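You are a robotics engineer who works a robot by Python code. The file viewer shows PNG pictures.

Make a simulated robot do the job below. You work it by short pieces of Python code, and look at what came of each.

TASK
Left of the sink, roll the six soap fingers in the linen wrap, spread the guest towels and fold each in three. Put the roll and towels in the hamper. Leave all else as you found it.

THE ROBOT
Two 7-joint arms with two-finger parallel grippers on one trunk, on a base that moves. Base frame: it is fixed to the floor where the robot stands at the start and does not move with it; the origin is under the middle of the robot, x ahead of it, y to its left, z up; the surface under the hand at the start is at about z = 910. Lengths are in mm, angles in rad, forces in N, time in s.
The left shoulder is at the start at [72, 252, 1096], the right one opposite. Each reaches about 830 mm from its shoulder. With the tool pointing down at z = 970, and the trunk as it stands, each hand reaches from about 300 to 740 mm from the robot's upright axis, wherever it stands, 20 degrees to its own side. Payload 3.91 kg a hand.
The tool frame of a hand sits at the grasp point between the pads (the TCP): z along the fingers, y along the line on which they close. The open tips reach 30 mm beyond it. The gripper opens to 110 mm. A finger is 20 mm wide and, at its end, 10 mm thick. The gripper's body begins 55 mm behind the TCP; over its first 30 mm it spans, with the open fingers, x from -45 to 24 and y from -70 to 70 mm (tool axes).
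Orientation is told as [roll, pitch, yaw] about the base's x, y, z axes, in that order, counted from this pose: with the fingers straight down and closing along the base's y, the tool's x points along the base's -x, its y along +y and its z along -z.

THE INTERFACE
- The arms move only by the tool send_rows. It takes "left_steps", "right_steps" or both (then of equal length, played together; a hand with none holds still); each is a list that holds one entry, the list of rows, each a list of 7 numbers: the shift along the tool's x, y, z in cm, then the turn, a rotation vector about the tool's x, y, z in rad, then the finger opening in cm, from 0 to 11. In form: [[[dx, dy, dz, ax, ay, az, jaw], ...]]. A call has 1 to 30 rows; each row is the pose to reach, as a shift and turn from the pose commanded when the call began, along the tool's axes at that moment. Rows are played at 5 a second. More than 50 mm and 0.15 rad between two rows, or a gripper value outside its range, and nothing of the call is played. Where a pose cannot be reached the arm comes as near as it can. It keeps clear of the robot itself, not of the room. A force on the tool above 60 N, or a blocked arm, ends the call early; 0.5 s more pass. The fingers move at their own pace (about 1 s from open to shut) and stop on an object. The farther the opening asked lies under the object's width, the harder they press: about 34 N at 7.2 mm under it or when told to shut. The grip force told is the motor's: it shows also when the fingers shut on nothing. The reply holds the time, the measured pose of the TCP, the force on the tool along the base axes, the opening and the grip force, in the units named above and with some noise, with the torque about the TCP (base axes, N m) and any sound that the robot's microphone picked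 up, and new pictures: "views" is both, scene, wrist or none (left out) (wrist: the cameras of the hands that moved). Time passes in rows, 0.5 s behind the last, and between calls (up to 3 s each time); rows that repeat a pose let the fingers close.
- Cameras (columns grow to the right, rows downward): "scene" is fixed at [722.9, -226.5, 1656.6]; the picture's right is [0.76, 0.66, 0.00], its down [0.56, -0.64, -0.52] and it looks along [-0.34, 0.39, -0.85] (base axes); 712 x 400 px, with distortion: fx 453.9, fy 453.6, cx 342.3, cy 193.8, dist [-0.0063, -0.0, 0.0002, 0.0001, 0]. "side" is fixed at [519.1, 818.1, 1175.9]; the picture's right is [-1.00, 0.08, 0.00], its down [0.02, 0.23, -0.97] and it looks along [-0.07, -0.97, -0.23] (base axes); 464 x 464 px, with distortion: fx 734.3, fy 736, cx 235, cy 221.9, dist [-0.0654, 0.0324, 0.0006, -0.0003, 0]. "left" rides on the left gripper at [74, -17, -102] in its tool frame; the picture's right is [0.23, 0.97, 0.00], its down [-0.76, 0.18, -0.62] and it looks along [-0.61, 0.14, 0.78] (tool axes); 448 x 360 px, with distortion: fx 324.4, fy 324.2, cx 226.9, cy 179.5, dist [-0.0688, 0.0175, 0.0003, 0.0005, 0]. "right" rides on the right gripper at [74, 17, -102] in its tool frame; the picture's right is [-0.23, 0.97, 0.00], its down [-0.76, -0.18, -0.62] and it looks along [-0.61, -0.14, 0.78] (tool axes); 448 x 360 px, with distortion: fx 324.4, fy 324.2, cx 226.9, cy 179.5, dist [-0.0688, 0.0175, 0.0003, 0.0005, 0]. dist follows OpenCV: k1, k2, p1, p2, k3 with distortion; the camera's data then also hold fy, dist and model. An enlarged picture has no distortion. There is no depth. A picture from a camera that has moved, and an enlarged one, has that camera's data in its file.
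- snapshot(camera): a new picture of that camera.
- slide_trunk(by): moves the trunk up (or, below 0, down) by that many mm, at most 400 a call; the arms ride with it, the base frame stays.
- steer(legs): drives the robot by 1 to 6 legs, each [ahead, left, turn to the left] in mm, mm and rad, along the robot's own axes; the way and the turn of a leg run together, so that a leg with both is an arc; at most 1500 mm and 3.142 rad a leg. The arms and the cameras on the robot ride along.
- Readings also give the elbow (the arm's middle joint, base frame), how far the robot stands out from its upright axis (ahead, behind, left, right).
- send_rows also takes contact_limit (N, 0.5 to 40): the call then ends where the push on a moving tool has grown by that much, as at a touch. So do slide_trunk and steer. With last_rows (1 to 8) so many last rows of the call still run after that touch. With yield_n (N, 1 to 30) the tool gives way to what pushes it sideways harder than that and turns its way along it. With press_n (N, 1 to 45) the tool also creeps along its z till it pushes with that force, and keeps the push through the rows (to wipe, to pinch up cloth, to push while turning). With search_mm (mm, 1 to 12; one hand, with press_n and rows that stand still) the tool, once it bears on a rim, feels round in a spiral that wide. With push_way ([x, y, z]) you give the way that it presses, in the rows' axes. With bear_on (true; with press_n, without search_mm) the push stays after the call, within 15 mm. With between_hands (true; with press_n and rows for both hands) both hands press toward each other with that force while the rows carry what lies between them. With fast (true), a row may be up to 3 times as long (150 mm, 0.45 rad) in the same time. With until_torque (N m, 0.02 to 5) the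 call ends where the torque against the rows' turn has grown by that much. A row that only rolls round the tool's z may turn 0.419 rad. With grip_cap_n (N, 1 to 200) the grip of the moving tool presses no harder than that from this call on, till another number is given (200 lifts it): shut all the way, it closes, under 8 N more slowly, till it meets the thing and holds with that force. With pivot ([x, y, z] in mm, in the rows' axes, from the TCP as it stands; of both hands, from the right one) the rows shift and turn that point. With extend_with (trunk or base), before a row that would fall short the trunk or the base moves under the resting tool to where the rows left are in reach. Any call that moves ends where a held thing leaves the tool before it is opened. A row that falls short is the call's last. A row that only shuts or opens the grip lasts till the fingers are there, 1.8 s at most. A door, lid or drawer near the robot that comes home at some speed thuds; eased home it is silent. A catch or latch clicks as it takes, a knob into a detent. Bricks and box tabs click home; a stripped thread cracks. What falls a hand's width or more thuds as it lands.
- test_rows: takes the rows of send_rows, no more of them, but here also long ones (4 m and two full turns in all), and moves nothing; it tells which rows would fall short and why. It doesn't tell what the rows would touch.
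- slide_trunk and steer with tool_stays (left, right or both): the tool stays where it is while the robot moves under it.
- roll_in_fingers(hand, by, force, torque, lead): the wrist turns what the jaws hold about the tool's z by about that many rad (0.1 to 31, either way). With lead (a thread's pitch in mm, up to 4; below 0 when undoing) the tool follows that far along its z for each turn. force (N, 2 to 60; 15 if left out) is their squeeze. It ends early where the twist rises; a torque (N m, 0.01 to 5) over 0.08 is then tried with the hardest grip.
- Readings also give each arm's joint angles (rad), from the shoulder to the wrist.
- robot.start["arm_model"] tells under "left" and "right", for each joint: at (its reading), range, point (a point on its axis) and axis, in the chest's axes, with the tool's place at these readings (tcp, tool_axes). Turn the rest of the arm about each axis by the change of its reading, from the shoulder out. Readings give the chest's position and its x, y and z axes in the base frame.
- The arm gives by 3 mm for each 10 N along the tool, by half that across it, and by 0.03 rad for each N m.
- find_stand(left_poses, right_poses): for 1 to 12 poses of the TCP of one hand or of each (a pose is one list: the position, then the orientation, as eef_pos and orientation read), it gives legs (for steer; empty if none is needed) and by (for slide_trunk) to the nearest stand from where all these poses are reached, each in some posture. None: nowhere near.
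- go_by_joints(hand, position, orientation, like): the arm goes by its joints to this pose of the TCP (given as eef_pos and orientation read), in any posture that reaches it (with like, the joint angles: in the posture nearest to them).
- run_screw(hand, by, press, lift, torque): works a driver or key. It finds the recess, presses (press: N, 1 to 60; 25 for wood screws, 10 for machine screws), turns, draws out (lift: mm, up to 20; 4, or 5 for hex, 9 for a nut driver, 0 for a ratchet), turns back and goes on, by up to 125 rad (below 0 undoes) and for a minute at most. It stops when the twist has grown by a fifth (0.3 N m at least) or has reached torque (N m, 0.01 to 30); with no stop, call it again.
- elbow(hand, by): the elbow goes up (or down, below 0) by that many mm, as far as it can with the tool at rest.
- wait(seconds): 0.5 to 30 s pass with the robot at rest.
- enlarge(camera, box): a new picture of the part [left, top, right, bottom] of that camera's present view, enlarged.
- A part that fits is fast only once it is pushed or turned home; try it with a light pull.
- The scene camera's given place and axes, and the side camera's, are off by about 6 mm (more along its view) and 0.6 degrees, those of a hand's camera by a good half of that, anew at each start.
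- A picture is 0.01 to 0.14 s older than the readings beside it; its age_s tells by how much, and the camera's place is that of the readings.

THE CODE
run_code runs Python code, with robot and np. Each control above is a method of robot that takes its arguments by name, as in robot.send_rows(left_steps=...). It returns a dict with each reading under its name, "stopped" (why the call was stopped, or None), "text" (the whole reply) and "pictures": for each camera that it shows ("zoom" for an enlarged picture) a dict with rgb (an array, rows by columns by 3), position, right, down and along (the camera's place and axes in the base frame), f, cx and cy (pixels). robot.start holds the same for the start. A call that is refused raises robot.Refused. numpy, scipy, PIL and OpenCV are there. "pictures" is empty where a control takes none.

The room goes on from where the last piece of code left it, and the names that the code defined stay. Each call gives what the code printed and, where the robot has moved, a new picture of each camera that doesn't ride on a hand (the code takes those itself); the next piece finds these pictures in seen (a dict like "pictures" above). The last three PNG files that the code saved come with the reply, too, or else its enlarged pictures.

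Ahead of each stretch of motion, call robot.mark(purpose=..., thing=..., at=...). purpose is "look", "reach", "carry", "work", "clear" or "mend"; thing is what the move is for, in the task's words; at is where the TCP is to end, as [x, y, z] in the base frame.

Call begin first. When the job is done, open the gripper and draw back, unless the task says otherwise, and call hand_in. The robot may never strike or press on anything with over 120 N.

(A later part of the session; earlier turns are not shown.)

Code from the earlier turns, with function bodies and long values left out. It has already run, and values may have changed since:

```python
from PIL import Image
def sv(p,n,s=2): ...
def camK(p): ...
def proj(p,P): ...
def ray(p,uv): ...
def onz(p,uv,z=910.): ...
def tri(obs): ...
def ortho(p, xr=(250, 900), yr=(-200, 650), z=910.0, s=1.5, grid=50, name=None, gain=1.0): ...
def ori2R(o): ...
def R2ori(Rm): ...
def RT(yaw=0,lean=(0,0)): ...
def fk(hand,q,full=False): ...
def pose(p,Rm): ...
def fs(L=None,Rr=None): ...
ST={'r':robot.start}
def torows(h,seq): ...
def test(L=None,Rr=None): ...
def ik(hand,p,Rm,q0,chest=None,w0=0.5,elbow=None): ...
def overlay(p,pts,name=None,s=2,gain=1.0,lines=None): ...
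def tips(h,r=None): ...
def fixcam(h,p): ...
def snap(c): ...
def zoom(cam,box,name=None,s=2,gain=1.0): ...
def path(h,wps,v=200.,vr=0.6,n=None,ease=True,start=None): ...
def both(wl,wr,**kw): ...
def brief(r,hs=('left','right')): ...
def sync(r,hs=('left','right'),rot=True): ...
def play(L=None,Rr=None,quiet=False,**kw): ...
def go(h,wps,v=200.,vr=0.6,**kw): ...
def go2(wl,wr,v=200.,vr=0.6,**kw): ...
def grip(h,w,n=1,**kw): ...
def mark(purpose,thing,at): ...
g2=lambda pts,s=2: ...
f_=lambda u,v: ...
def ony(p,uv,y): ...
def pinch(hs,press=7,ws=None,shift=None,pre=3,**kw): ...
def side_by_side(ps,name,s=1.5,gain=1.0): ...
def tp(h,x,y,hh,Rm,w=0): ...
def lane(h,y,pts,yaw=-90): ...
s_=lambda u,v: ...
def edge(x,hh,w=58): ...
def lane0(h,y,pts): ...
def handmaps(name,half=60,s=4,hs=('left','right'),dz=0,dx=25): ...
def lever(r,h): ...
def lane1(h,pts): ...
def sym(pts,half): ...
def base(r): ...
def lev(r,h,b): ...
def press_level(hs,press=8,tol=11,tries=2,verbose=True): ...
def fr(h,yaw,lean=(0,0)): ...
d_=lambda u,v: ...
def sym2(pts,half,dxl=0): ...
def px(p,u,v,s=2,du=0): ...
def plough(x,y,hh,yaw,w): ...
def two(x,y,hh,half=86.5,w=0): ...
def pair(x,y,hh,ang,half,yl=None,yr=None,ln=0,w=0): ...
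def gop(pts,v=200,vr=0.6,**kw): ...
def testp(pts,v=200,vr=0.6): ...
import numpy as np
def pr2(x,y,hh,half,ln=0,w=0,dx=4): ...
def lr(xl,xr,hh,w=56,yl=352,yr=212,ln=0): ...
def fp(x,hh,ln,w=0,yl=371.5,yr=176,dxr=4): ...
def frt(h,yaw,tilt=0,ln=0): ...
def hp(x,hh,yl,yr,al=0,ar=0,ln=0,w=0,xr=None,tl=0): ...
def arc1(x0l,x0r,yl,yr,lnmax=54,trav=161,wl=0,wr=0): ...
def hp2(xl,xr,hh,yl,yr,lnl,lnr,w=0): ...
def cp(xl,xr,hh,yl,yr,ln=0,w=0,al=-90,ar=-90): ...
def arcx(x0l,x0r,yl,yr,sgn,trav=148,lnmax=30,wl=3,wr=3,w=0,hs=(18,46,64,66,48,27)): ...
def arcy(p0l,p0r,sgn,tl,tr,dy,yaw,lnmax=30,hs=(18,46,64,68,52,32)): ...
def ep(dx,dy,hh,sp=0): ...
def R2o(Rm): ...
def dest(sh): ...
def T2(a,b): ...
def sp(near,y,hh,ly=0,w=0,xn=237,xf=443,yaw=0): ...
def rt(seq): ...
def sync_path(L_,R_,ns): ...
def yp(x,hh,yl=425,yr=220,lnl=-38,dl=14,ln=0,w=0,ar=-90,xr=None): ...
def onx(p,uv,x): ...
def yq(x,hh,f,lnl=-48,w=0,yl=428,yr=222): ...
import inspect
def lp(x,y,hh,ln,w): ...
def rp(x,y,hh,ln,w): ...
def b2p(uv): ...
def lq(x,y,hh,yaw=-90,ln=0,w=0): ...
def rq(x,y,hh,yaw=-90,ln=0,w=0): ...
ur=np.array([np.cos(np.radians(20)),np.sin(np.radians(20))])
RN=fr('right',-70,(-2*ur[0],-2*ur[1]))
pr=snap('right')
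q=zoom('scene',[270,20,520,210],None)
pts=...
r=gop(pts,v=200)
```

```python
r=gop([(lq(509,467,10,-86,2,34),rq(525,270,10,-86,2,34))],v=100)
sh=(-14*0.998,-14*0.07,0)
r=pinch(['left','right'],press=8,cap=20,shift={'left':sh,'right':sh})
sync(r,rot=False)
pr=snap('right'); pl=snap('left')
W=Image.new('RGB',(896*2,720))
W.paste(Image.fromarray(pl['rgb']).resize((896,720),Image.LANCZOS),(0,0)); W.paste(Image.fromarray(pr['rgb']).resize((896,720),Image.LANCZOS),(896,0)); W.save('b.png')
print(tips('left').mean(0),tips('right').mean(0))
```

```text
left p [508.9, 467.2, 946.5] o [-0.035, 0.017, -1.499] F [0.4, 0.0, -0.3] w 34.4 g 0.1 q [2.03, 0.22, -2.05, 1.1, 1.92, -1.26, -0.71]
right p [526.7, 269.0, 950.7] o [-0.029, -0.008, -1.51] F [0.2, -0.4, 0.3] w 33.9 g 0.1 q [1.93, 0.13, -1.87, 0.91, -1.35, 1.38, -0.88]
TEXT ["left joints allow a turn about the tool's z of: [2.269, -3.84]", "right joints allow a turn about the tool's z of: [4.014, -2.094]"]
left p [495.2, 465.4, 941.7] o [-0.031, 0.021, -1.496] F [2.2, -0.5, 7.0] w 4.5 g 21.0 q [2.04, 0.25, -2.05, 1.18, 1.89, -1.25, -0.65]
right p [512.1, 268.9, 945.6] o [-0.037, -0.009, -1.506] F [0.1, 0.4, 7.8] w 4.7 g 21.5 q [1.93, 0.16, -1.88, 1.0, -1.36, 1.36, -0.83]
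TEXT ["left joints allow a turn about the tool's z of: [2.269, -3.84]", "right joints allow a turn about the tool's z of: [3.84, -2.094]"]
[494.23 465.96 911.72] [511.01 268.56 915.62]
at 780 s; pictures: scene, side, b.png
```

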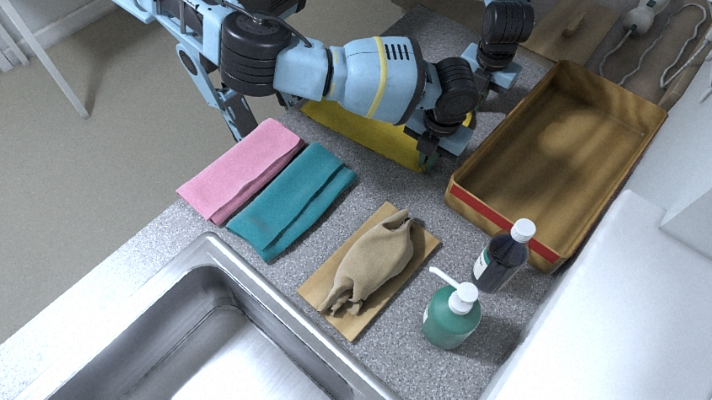

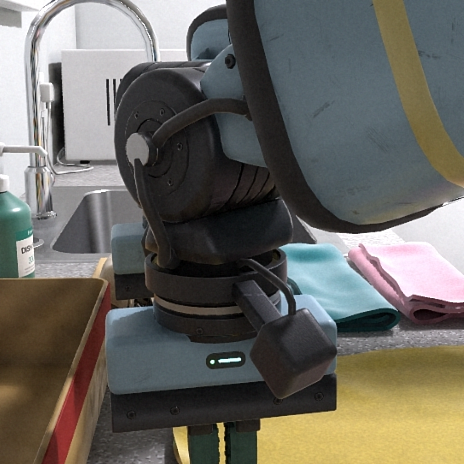

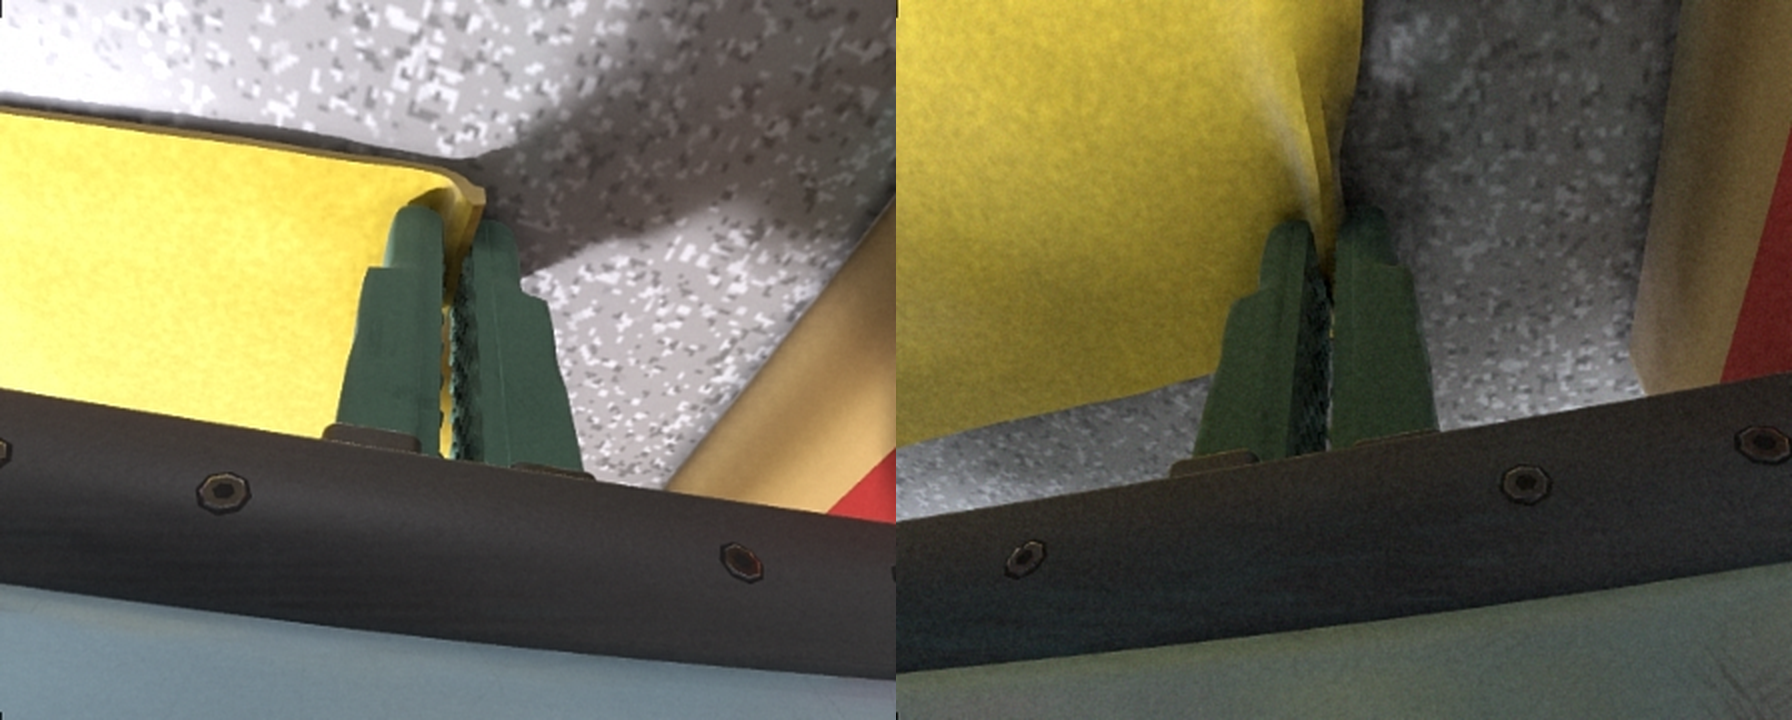

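```python
mark('work','yellow guest towel',(532,250,956))
r=gop([(lq(499,464,13,-87,2),rq(514,266,13,-87,2)),(lq(531,450,13,-90,2),rq(534,250,13,-90,2))],v=80)
q=zoom('scene',[270,20,520,210],None)
im=ortho(q,xr=(170,600),yr=(150,560),z=914,s=2.2,grid=50,name='b.png',gain=1.2)
handmaps('a.png',half=80,s=4,dz=3,dx=-40)
```

```text
left p [531.6, 449.9, 949.2] o [-0.037, 0.017, -1.568] F [0.3, 0.1, -0.8] w 4.4 g 20.8 q [1.98, 0.13, -2.0, 0.89, 1.91, -1.34, -0.86]
right p [534.8, 249.2, 954.3] o [-0.035, -0.011, -1.573] F [-0.1, -0.1, 0.1] w 4.7 g 20.3 q [1.93, 0.15, -1.87, 0.88, -1.35, 1.4, -0.87]
TEXT ["left joints allow a turn about the tool's z of: [2.094, -4.014]", "right joints allow a turn about the tool's z of: [3.84, -2.094]"]
at 781 s; pictures: scene, side, b.png, a.png
```

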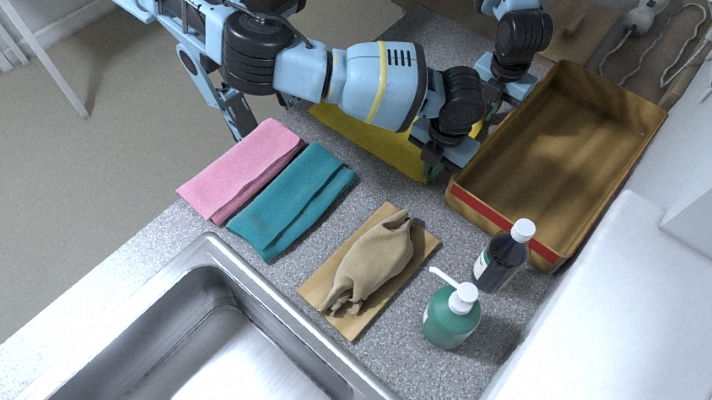

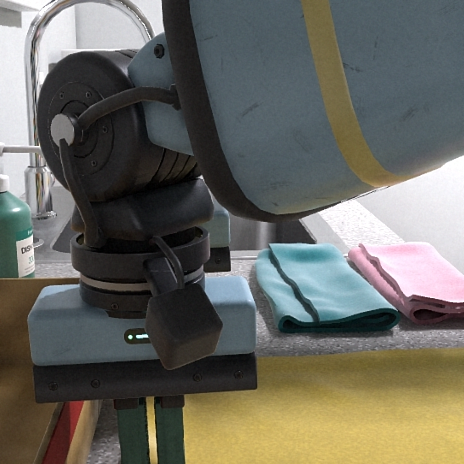

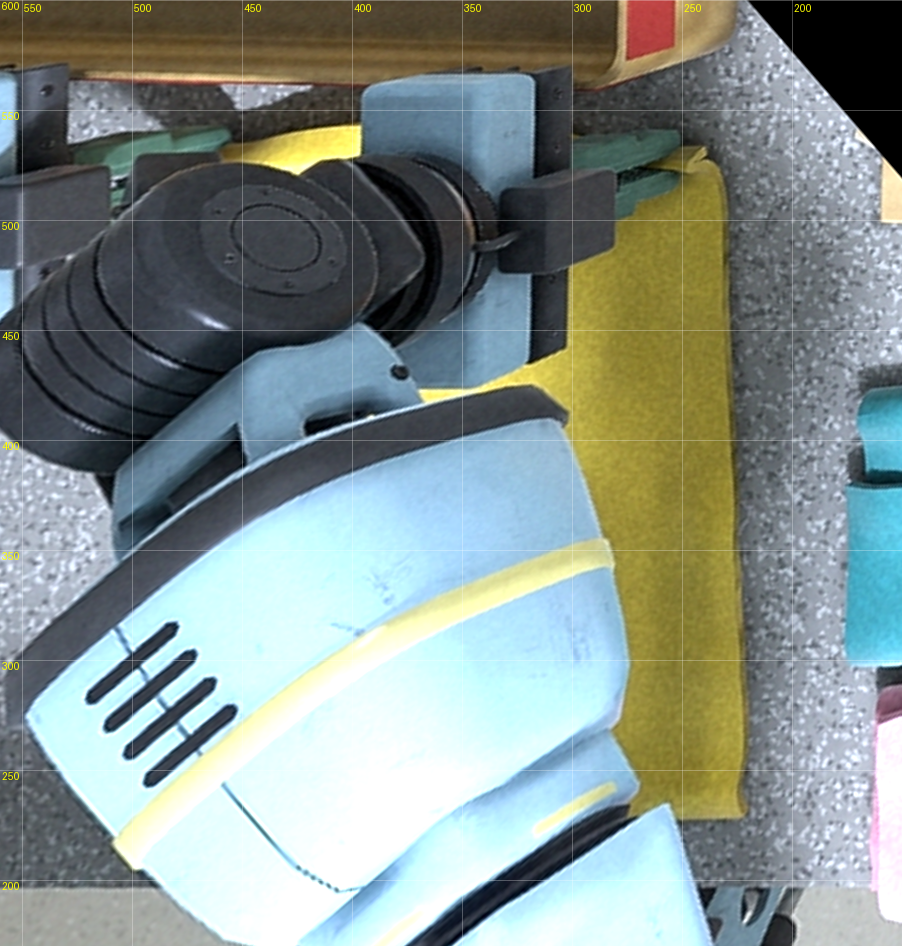

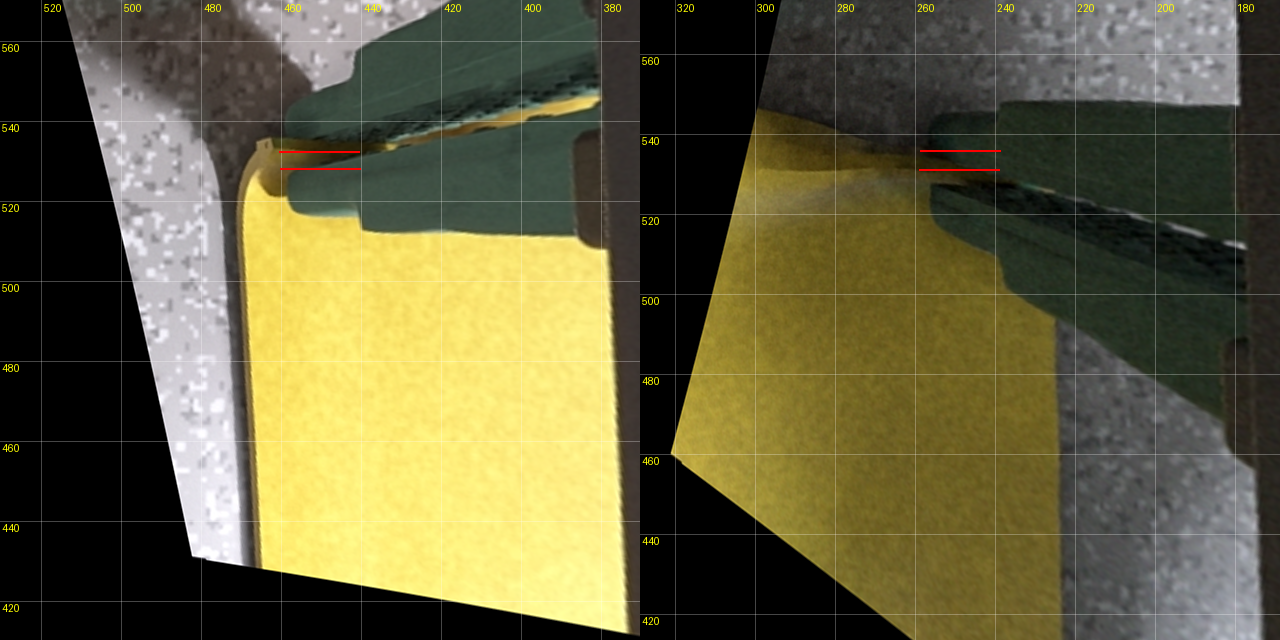

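```python
mark('work','yellow guest towel',(372,243,967))
F1=arcx(531,534,450,250,-1,trav=144,wl=1.5,wr=1.5)
ds=np.array([2,20,52,88,122,144])/144.
F1=[tuple((a[0]+np.array([0,-7*f,0]),a[1],a[2]) for a in pr_) for pr_,f in zip(F1,ds)]
print(testp(F1,v=110))
r=gop(F1,v=110)
q=zoom('scene',[270,20,520,210],None)
im=ortho(q,xr=(170,600),yr=(150,560),z=920,s=2.2,grid=50,name='b.png',gain=1.2)
handmaps('a.png',half=90,s=3.5,dz=10,dx=0)
z=zoom('side',[200,280,464,464],'c.png',s=1.4)
```

```text
(10, 'every row is in reach')
left p [372.0, 443.6, 959.7] o [0.518, 0.017, -1.569] F [0.7, -0.1, -0.6] w 4.4 g 21.2 q [2.29, 0.33, -2.24, 2.12, 1.04, -1.08, 0.4]
right p [374.9, 242.0, 963.9] o [0.526, -0.009, -1.578] F [0.4, -0.5, -0.2] w 4.5 g 19.7 q [2.14, 0.5, -2.07, 2.15, -2.16, 1.23, 0.26]
TEXT ["left joints allow a turn about the tool's z of: [3.665, -3.665]", "right joints allow a turn about the tool's z of: [3.665, -3.665]"]
at 784 s; pictures: scene, side, b.png, a.png, c.png
```

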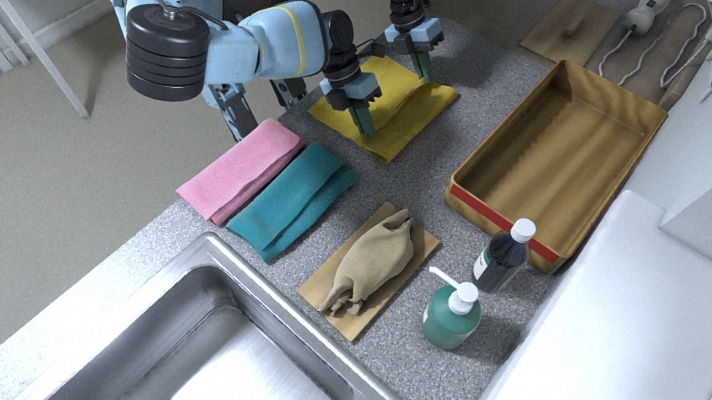

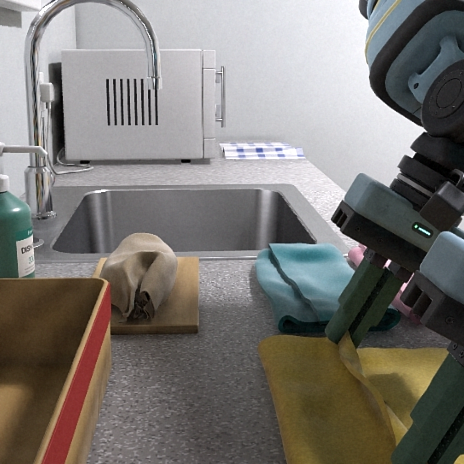

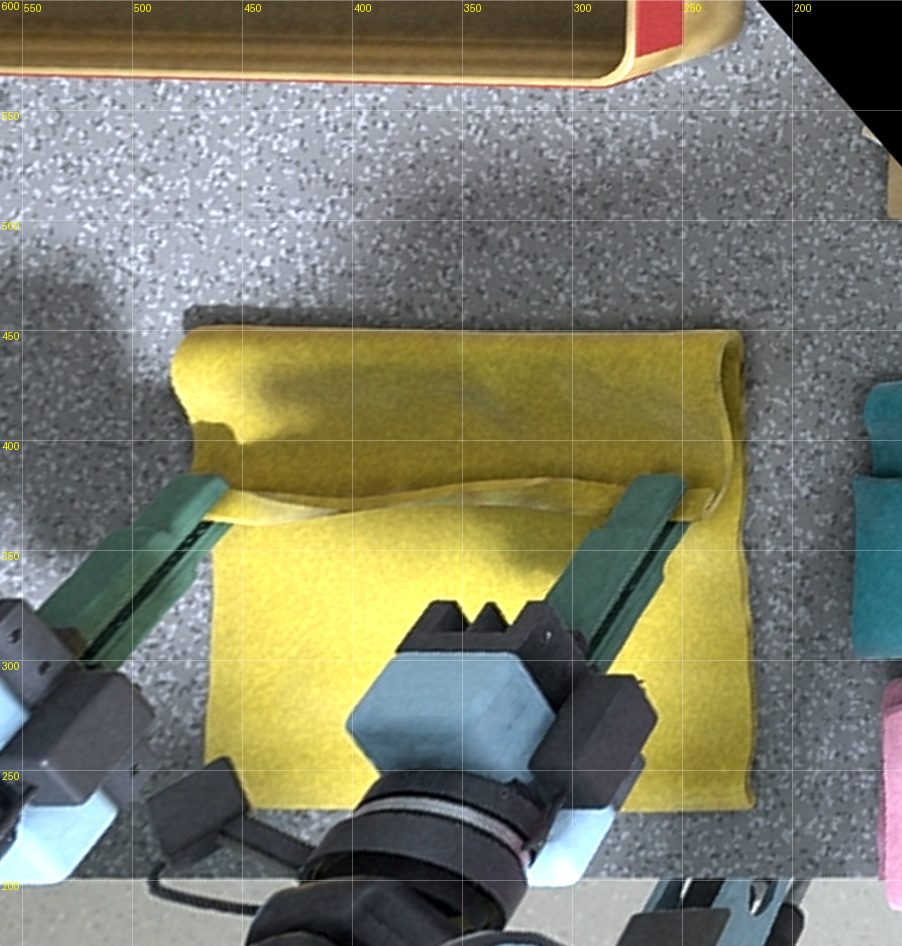

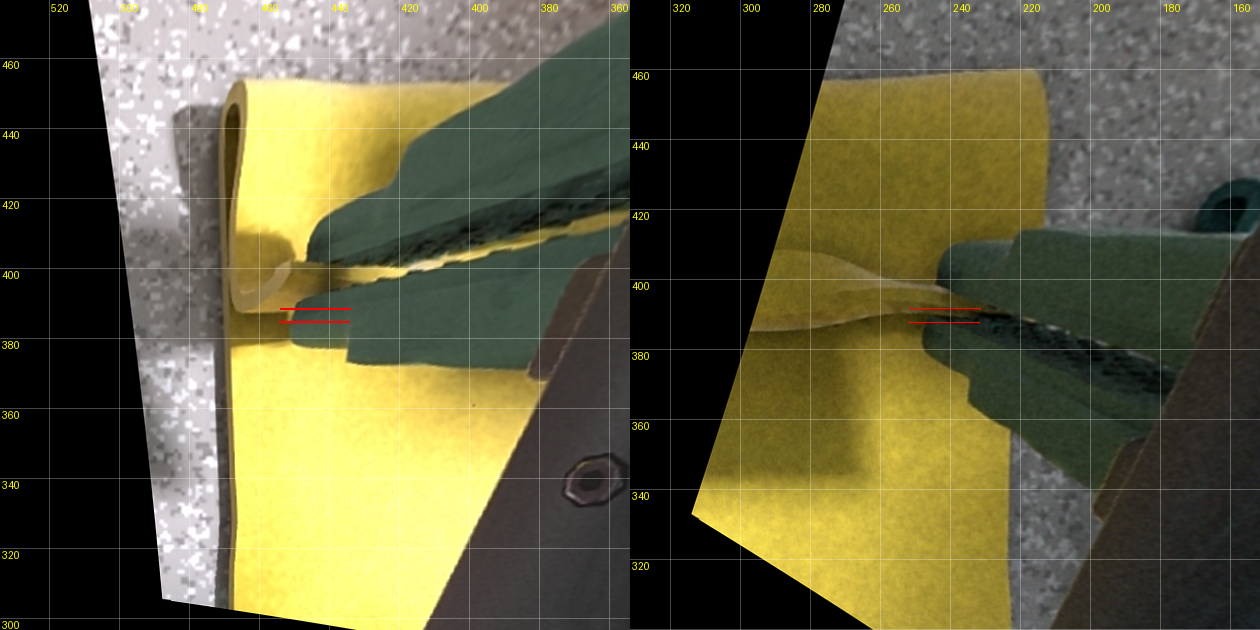

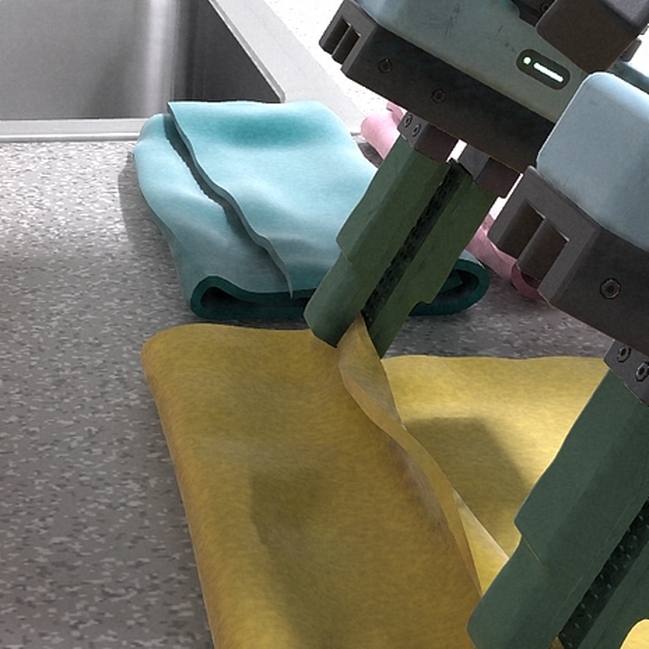

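```python
pts=[(lq(378,444.5,36,-90,-36),rq(381,241,36,-90,-36)),(lq(368,444.5,31,-90,-40),rq(371,241,31,-90,-40)),
     (lq(360,444,36,-90,-38,26),rq(363,241,36,-90,-38,26)),(lq(335,444,58,-90,-28,34),rq(338,241,58,-90,-28,34)),(lq(244,440,46,-89,-2,34),rq(247,238,46,-89,-2,34))]
print(testp(pts,v=110))
r=gop(pts,v=130)
q=zoom('scene',[270,20,520,210],None)
im=ortho(q,xr=(170,600),yr=(150,560),z=920,s=2.2,grid=50,name='b.png',gain=1.2)
handmaps('a.png',half=70,s=4.5,dz=3,dx=20)
z=zoom('side',[200,280,464,464],'c.png',s=1.4)
```

```text
(9, 'every row is in reach')
left p [242.3, 439.2, 982.7] o [0.032, 0.018, -1.552] F [0.4, -0.1, -0.7] w 34.4 g 0.0 q [2.32, 0.39, -2.09, 2.27, 1.64, -1.09, 0.22]
right p [245.7, 238.4, 986.6] o [0.038, -0.007, -1.559] F [0.2, -0.3, 0.3] w 34.2 g 0.0 q [2.18, 0.56, -1.95, 2.31, -1.59, 1.26, 0.13]
TEXT ["left joints allow a turn about the tool's z of: [3.142, -2.793]", "right joints allow a turn about the tool's z of: [2.793, -3.142]"]
at 786 s; pictures: scene, side, b.png, a.png, c.png
```

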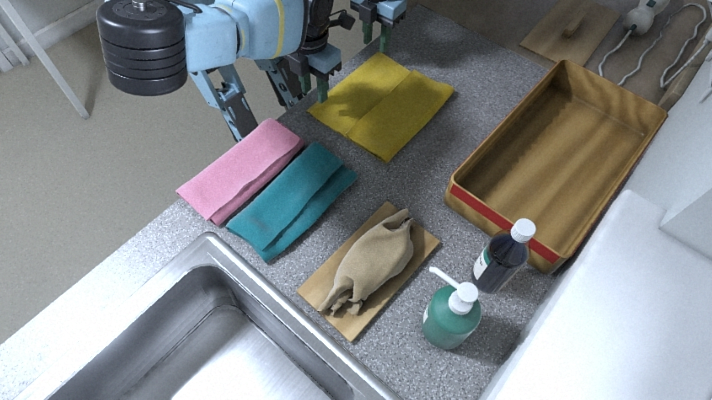

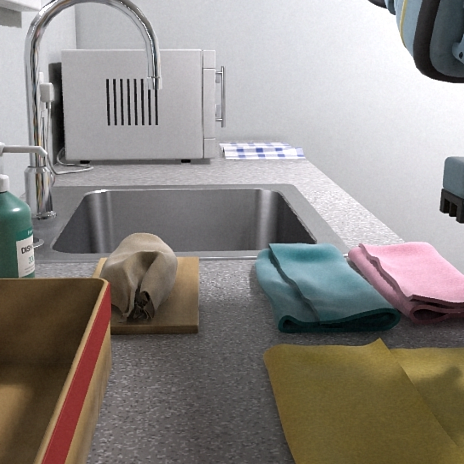

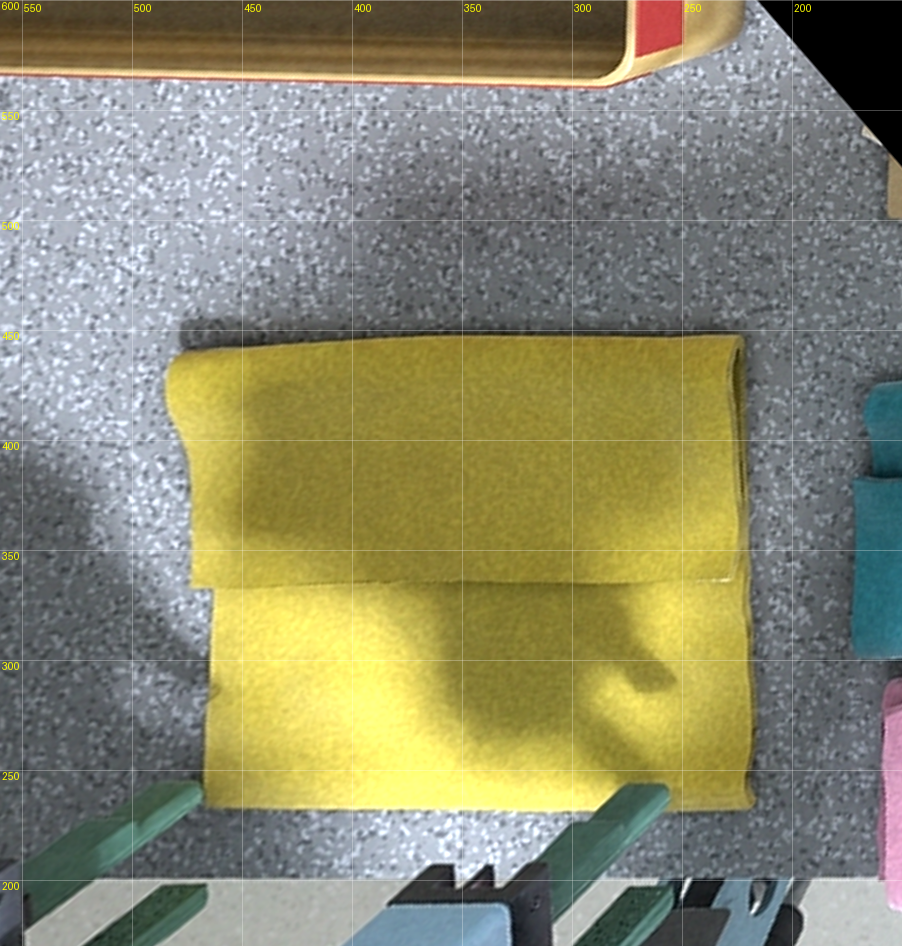

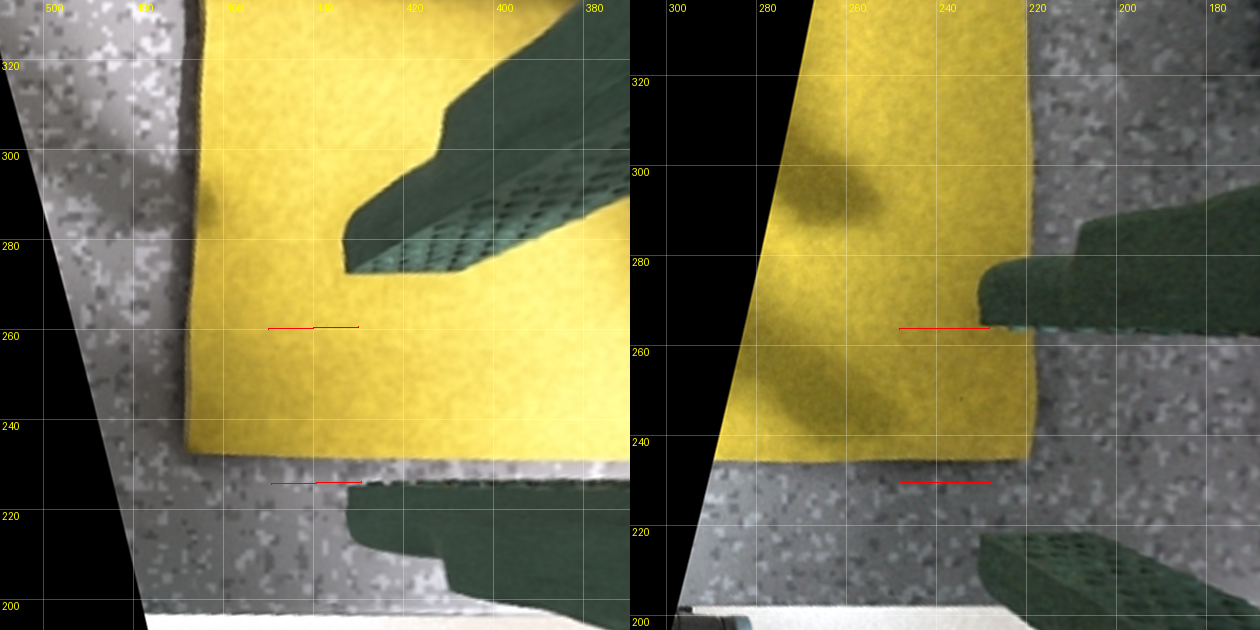

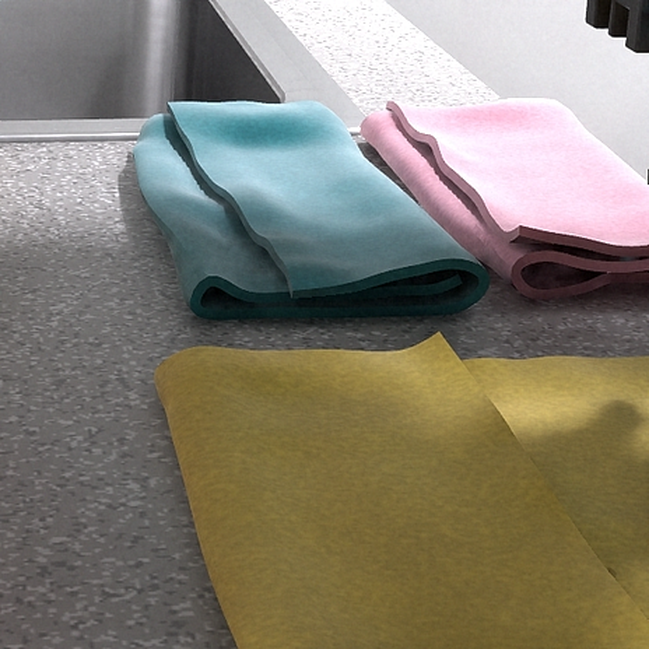

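```python
mark('reach','yellow guest towel',(247,239,950))
r=gop([(lq(246,446,11,-90,-2,34),rq(247.5,238.5,11,-90,-2,34))],v=100)
sh=(14,0,0)
r=pinch(['left','right'],press=8,cap=20,shift={'left':sh,'right':sh})
sync(r,rot=False)
pr=snap('right'); pl=snap('left')
W=Image.new('RGB',(896*2,720))
W.paste(Image.fromarray(pl['rgb']).resize((896,720),Image.LANCZOS),(0,0)); W.paste(Image.fromarray(pr['rgb']).resize((896,720),Image.LANCZOS),(896,0)); W.save('b.png')
print(tips('left').mean(0),tips('right').mean(0))
```

```text
left p [244.3, 445.0, 947.2] o [0.032, 0.018, -1.566] F [0.2, 0.2, -0.6] w 34.4 g 0.1 q [2.25, 0.38, -2.15, 2.26, 1.52, -1.06, 0.24]
right p [246.6, 239.4, 950.4] o [0.035, -0.012, -1.572] F [0.2, -0.4, 0.3] w 34.2 g 0.0 q [2.1, 0.54, -2.0, 2.29, -1.69, 1.23, 0.17]
TEXT ["left joints allow a turn about the tool's z of: [3.142, -2.793]", "right joints allow a turn about the tool's z of: [2.793, -3.142]"]
left p [257.1, 445.0, 941.5] o [0.039, 0.016, -1.567] F [-1.5, 0.0, 7.9] w 4.6 g 21.2 q [2.23, 0.39, -2.15, 2.21, 1.52, -1.05, 0.2]
right p [259.7, 239.3, 945.2] o [0.04, -0.009, -1.576] F [-0.6, -0.1, 5.8] w 4.6 g 20.9 q [2.09, 0.54, -2.0, 2.24, -1.7, 1.23, 0.13]
TEXT ["left joints allow a turn about the tool's z of: [3.142, -2.793]", "right joints allow a turn about the tool's z of: [2.967, -3.142]"]
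[258.27 445.48 911.53] [260.9  239.02 915.23]
at 790 s; pictures: scene, side, b.png
```

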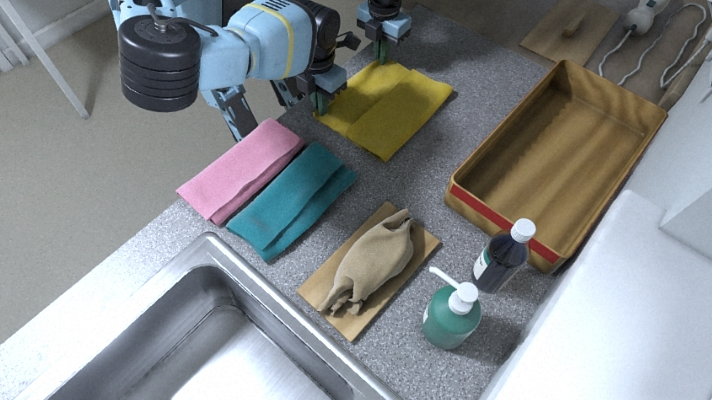

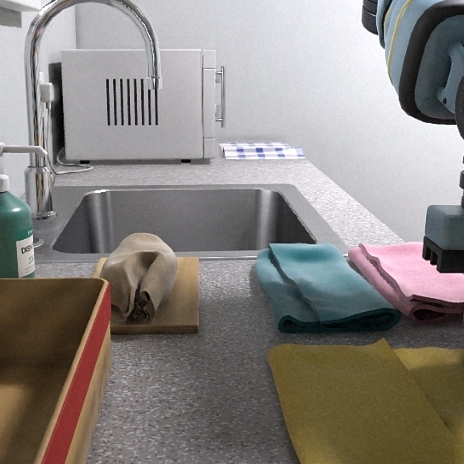

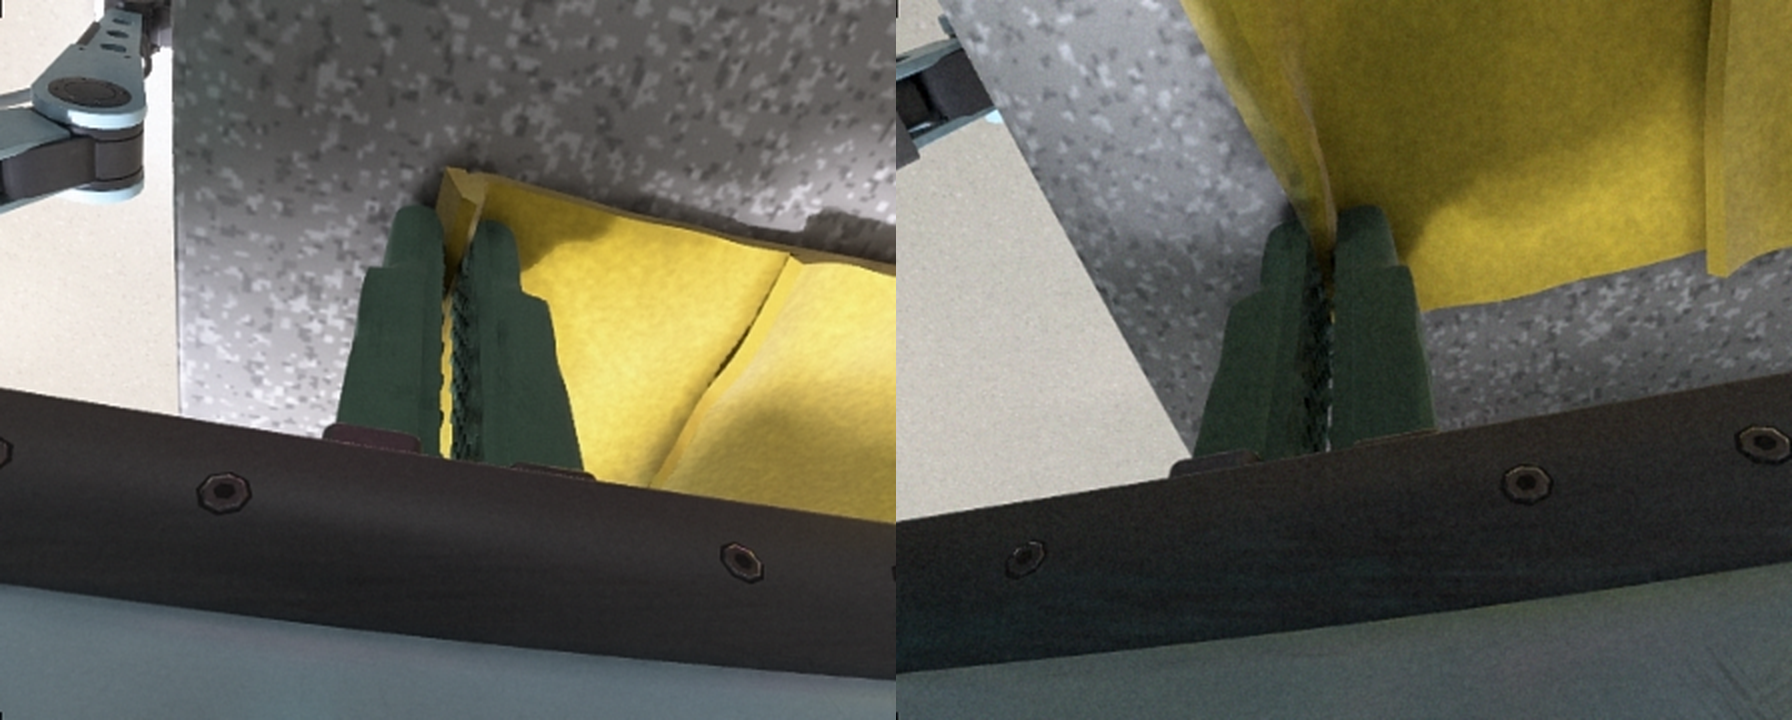

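```python
mark('work','yellow guest towel',(420,240,972))
F2=arcy((258,445.5),(261,239),+1,146,146,1,-90,lnmax=32,hs=(18,46,64,68,54,36))
print(testp(F2,v=110))
r=gop(F2,v=110)
q=zoom('scene',[270,20,520,210],None)
im=ortho(q,xr=(170,600),yr=(150,560),z=920,s=2.2,grid=50,name='b.png',gain=1.2)
handmaps('a.png',half=90,s=3.5,dz=15,dx=-10)
z=zoom('side',[200,280,464,464],'c.png',s=1.4)
```

```text
(11, 'every row is in reach')
left p [421.0, 447.0, 968.3] o [-0.56, 0.016, -1.567] F [0.4, -0.8, 0.1] w 4.3 g 20.3 q [1.96, 0.18, -1.96, 1.01, 2.21, -1.7, -0.81]
right p [423.6, 239.9, 973.9] o [-0.555, -0.012, -1.572] F [-0.4, 0.0, 0.4] w 4.4 g 20.5 q [1.92, 0.23, -1.84, 1.03, -1.04, 1.75, -0.79]
TEXT ["left joints allow a turn about the tool's z of: [2.269, -4.014]", "right joints allow a turn about the tool's z of: [4.014, -2.269]"]
at 793 s; pictures: scene, side, b.png, a.png, c.png
```

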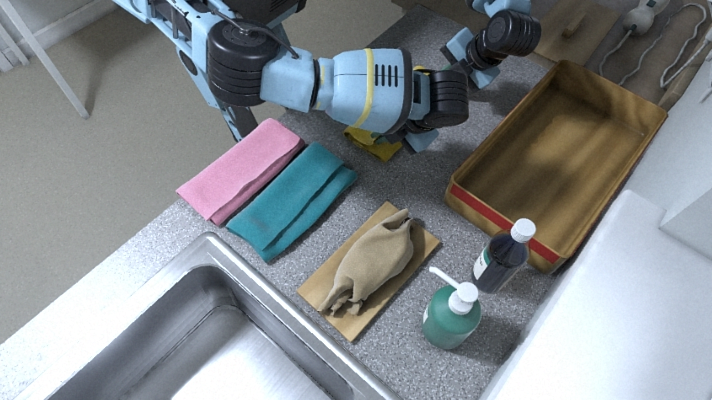

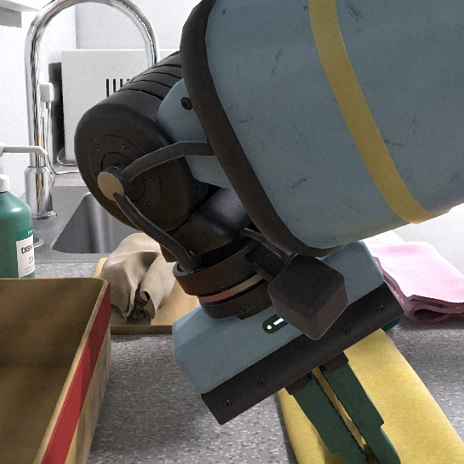

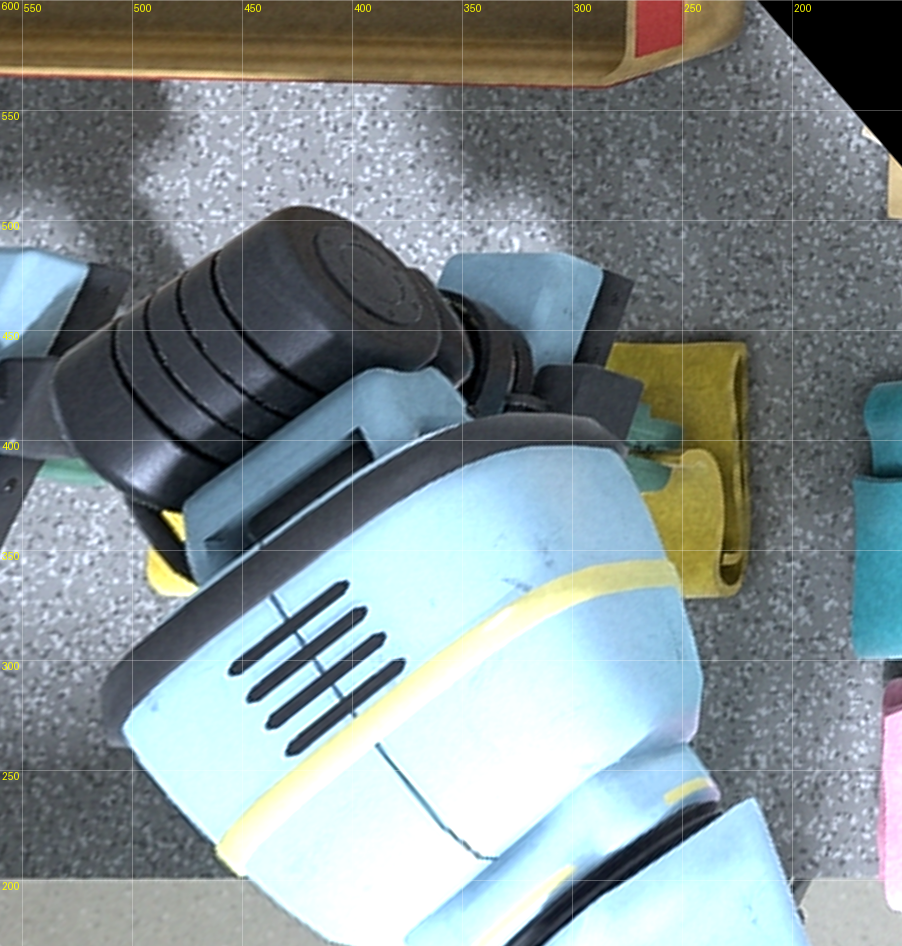

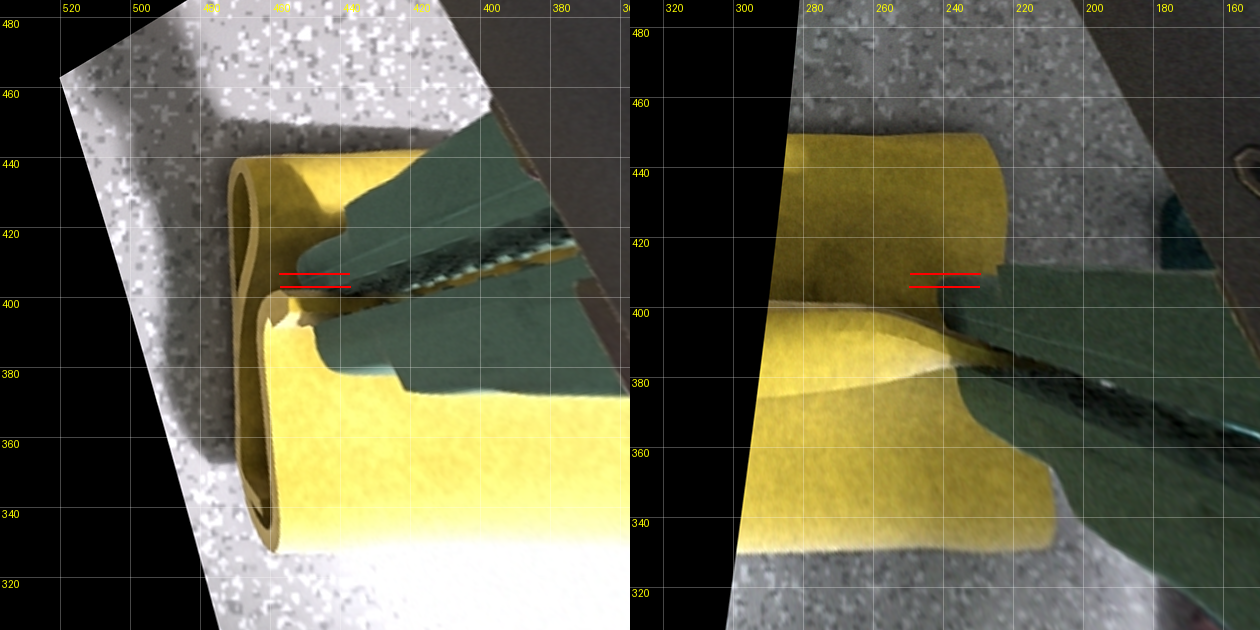

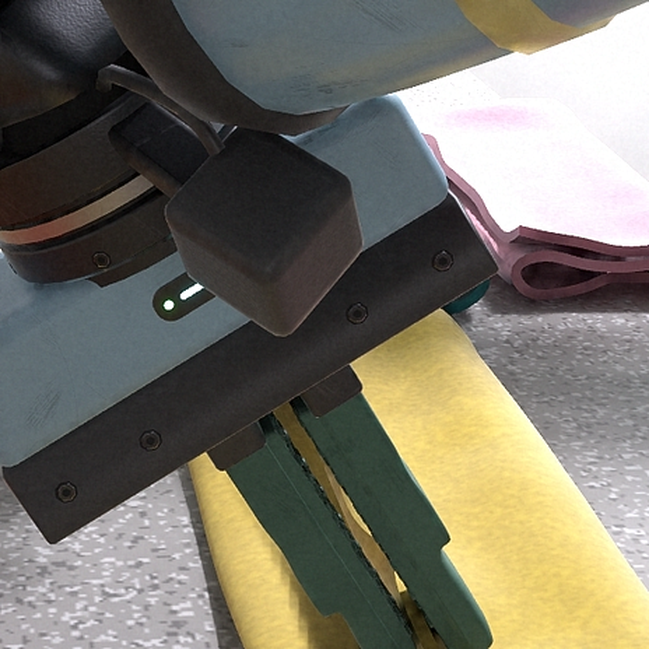

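```python
print(ST['r']['text'])
def fs(pl_,pr_):
    f=lambda a:[*map(float,a[0]),*R2o(a[1])]
    r=robot.find_stand(left_poses=[f(a) for a in pl_],right_poses=[f(a) for a in pr_]); return r['text']
for x,ln in [(645,0),(680,0),(700,-10),(720,-15),(735,-20),(735,-28)]:
    L_=tp('left',x,440,14,fr('left',-180,(ln,6)),0); R_=tp('right',x,268,14,fr('right',-180,(ln,-6)),0)
    print(x,ln,fs([L_],[R_])[:300])
```

```text
time: 792.7
left_eef_pos: [421.0, 447.0, 968.3]
left_orientation: [-0.56, 0.016, -1.567]
left_force: [0.4, -0.8, 0.1]
left_torque: [-0.01, -0.05, 0.01]
left_width: 4.3
left_grip_force: 20.3
left_joint angles: [1.96, 0.175, -1.963, 1.011, 2.211, -1.695, -0.806]
left_elbow: [292.9, 635.1, 1210.0]
right_eef_pos: [423.6, 239.9, 973.9]
right_orientation: [-0.555, -0.012, -1.572]
right_force: [-0.4, 0.0, 0.4]
right_torque: [0.05, -0.13, -0.06]
right_width: 4.4
right_grip_force: 20.5
right_joint angles: [1.92, 0.234, -1.845, 1.035, -1.038, 1.754, -0.794]
right_elbow: [289.1, 51.9, 1200.2]
left joints allow a turn about the tool's z of: [2.269, -4.014]
right joints allow a turn about the tool's z of: [4.014, -2.269]
trunk travel left (down, up): [-459.0, 56.0]
robot x, y, heading: [-85.7, 354.4, -0.002]
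stands out: [670.0, 280.0, 360.0, 380.0]
chest position: [-59.6, 353.9, 1209.3]
chest axes: [[0.9449, -0.0034, -0.3275], [0.0037, 1.0, 0.0], [0.3274, -0.0012, 0.9449]]
645 0 legs: [[75.0, 0.0, 0.0]]
by: -100.0
680 0 legs: None
by: None
700 -10 legs: None
by: None
720 -15 legs: None
by: None
735 -20 legs: None
by: None
735 -28 legs: [[75.0, 0.0, 0.0]]
by: -200.0
at 793 s; pictures: scene, side
```

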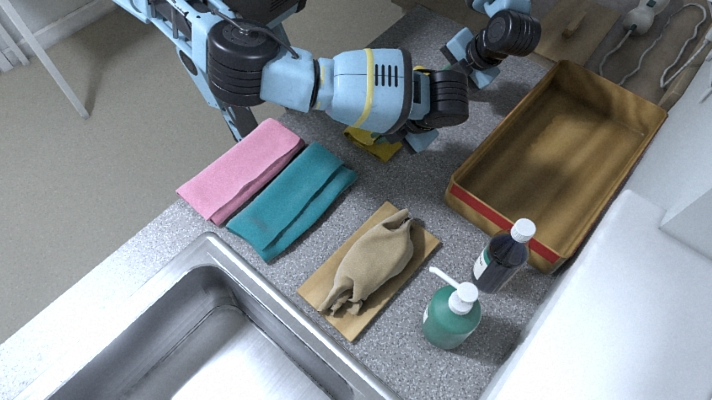

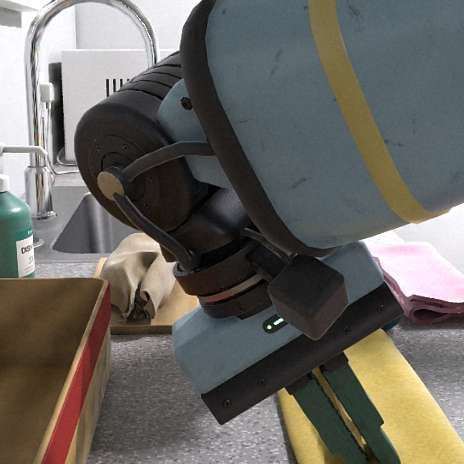

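```python
print(robot.start['text'][:3000])
print(robot.start['arm_model'])
```

```text
time: 0.0
left_eef_pos: [362.3, 239.6, 1155.1]
left_orientation: [0.0, 0.005, 0.004]
left_force: [0.0, 0.0, 0.0]
left_torque: [0.0, 0.0, 0.0]
left_width: 110.0
left_grip_force: 0.0
left_joint angles: [0.117, 2.29, 1.007, 2.051, 2.363, -1.625, 1.005]
left_elbow: [180.9, 486.0, 1308.1]
right_eef_pos: [427.1, -78.6, 1067.8]
right_orientation: [0.007, -0.005, -0.005]
right_force: [0.0, 0.0, 0.0]
right_torque: [0.0, 0.0, 0.0]
right_width: 110.0
right_grip_force: 0.1
right_joint angles: [2.466, 0.475, -1.503, 1.881, -1.185, 1.682, -1.696]
right_elbow: [359.0, -378.0, 1210.1]
trunk travel left (down, up): [-360.0, 154.0]
robot x, y, heading: [-0.1, -2.8, 0.002]
stands out: [470.0, 300.0, 560.0, 440.0]
chest position: [54.3, -0.1, 1105.9]
chest axes: [[0.8655, 0.0, -0.5009], [0.0, 1.0, 0.0], [0.5009, 0.0, 0.8655]]
{'left': {'at': [0.11729, 2.2897, 1.0074, 2.05111, 2.363, -1.62525, 1.00618], 'range': [[-1.15192, 2.96706], [-0.40143, 2.56563], [-2.56563, 2.56563], [0.03491, 2.51327], [-2.86234, 2.86234], [-2.00713, 2.00713], [-3.00197, 3.00197]], 'point': [[20.0, 182.0, 0.0], [20.0, 252.0, 0.0], [12.3, 327.1, 65.3], [8.0, 485.7, 238.5], [55.6, 415.3, 296.3], [147.5, 239.5, 361.8], [174.8, 239.6, 314.1]], 'axis': [[0.0, -1.0, 0.0], [0.9931, 0.0, 0.117], [0.077, -0.7525, -0.654], [0.8866, 0.3517, -0.3003], [-0.44, 0.8415, -0.3135], [-0.7312, -0.5384, -0.4188], [-0.4966, -0.0008, 0.868]], 'slides': [False, False, False, False, False, False, False], 'tcp': [241.8, 239.7, 196.9], 'tool_axes': [[-0.868, -0.0039, -0.4966], [-0.0038, 1.0, -0.0012], [0.4966, 0.0008, -0.868]]}, 'right': {'at': [2.46632, 0.47473, -1.50325, 1.88112, -1.18578, 1.68197, -1.69576], 'range': [[-1.15192, 2.96706], [-0.40143, 2.56563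], [-2.56563, 2.56563], [0.03491, 2.51327], [-2.86234, 2.86234], [-2.00713, 2.00713], [-3.00197, 3.00197]], 'point': [[20.0, -182.0, 0.0], [20.0, -252.0, 0.0], [75.5, -297.6, 69.3], [212.0, -377.5, 243.0], [235.1, -285.6, 282.9], [245.9, -80.0, 317.8], [273.7, -79.6, 270.3]], 'axis': [[0.0, -1.0, 0.0], [0.7805, 0.0, -0.6251], [0.556, -0.4571, 0.6942], [-0.798, -0.06, 0.5996], [0.0516, 0.9846, 0.1671], [-0.8561, 0.1297, -0.5002], [0.5053, 0.0074, -0.8629]], 'slides': [False, False, False, False, False, False, False], 'tcp': [341.9, -78.6, 153.8], 'tool_axes': [[-0.863, 0.0051, -0.5053], [0.0007, 1.0, 0.009], [0.5053, 0.0074, -0.8629]]}}
at 793 s; pictures: none, as the robot has not moved
```

```python
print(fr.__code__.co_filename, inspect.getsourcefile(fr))
import linecache
ks=[k for k in linecache.cache if not k.startswith('/')]
print(len(ks),ks[:3],ks[-3:])
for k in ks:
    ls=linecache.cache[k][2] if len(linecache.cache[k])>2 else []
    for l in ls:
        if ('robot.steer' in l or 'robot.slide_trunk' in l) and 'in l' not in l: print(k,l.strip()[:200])
Image.fromarray(robot.start['pictures']['scene']['rgb']).resize((1424,800),Image.LANCZOS).save('a.png')
```

```text
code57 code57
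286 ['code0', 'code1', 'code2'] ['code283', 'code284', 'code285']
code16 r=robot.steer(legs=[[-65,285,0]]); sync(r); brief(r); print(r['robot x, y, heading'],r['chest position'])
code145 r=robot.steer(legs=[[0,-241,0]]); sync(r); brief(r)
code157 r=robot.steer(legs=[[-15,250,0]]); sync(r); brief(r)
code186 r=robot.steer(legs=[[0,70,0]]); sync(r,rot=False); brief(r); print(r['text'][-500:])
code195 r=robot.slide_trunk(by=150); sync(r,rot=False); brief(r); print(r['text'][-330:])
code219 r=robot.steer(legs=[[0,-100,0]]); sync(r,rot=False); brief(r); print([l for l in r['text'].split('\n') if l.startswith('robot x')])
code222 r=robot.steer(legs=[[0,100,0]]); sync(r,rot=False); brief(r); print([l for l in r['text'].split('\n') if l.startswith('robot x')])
at 793 s; pictures: a.png
```

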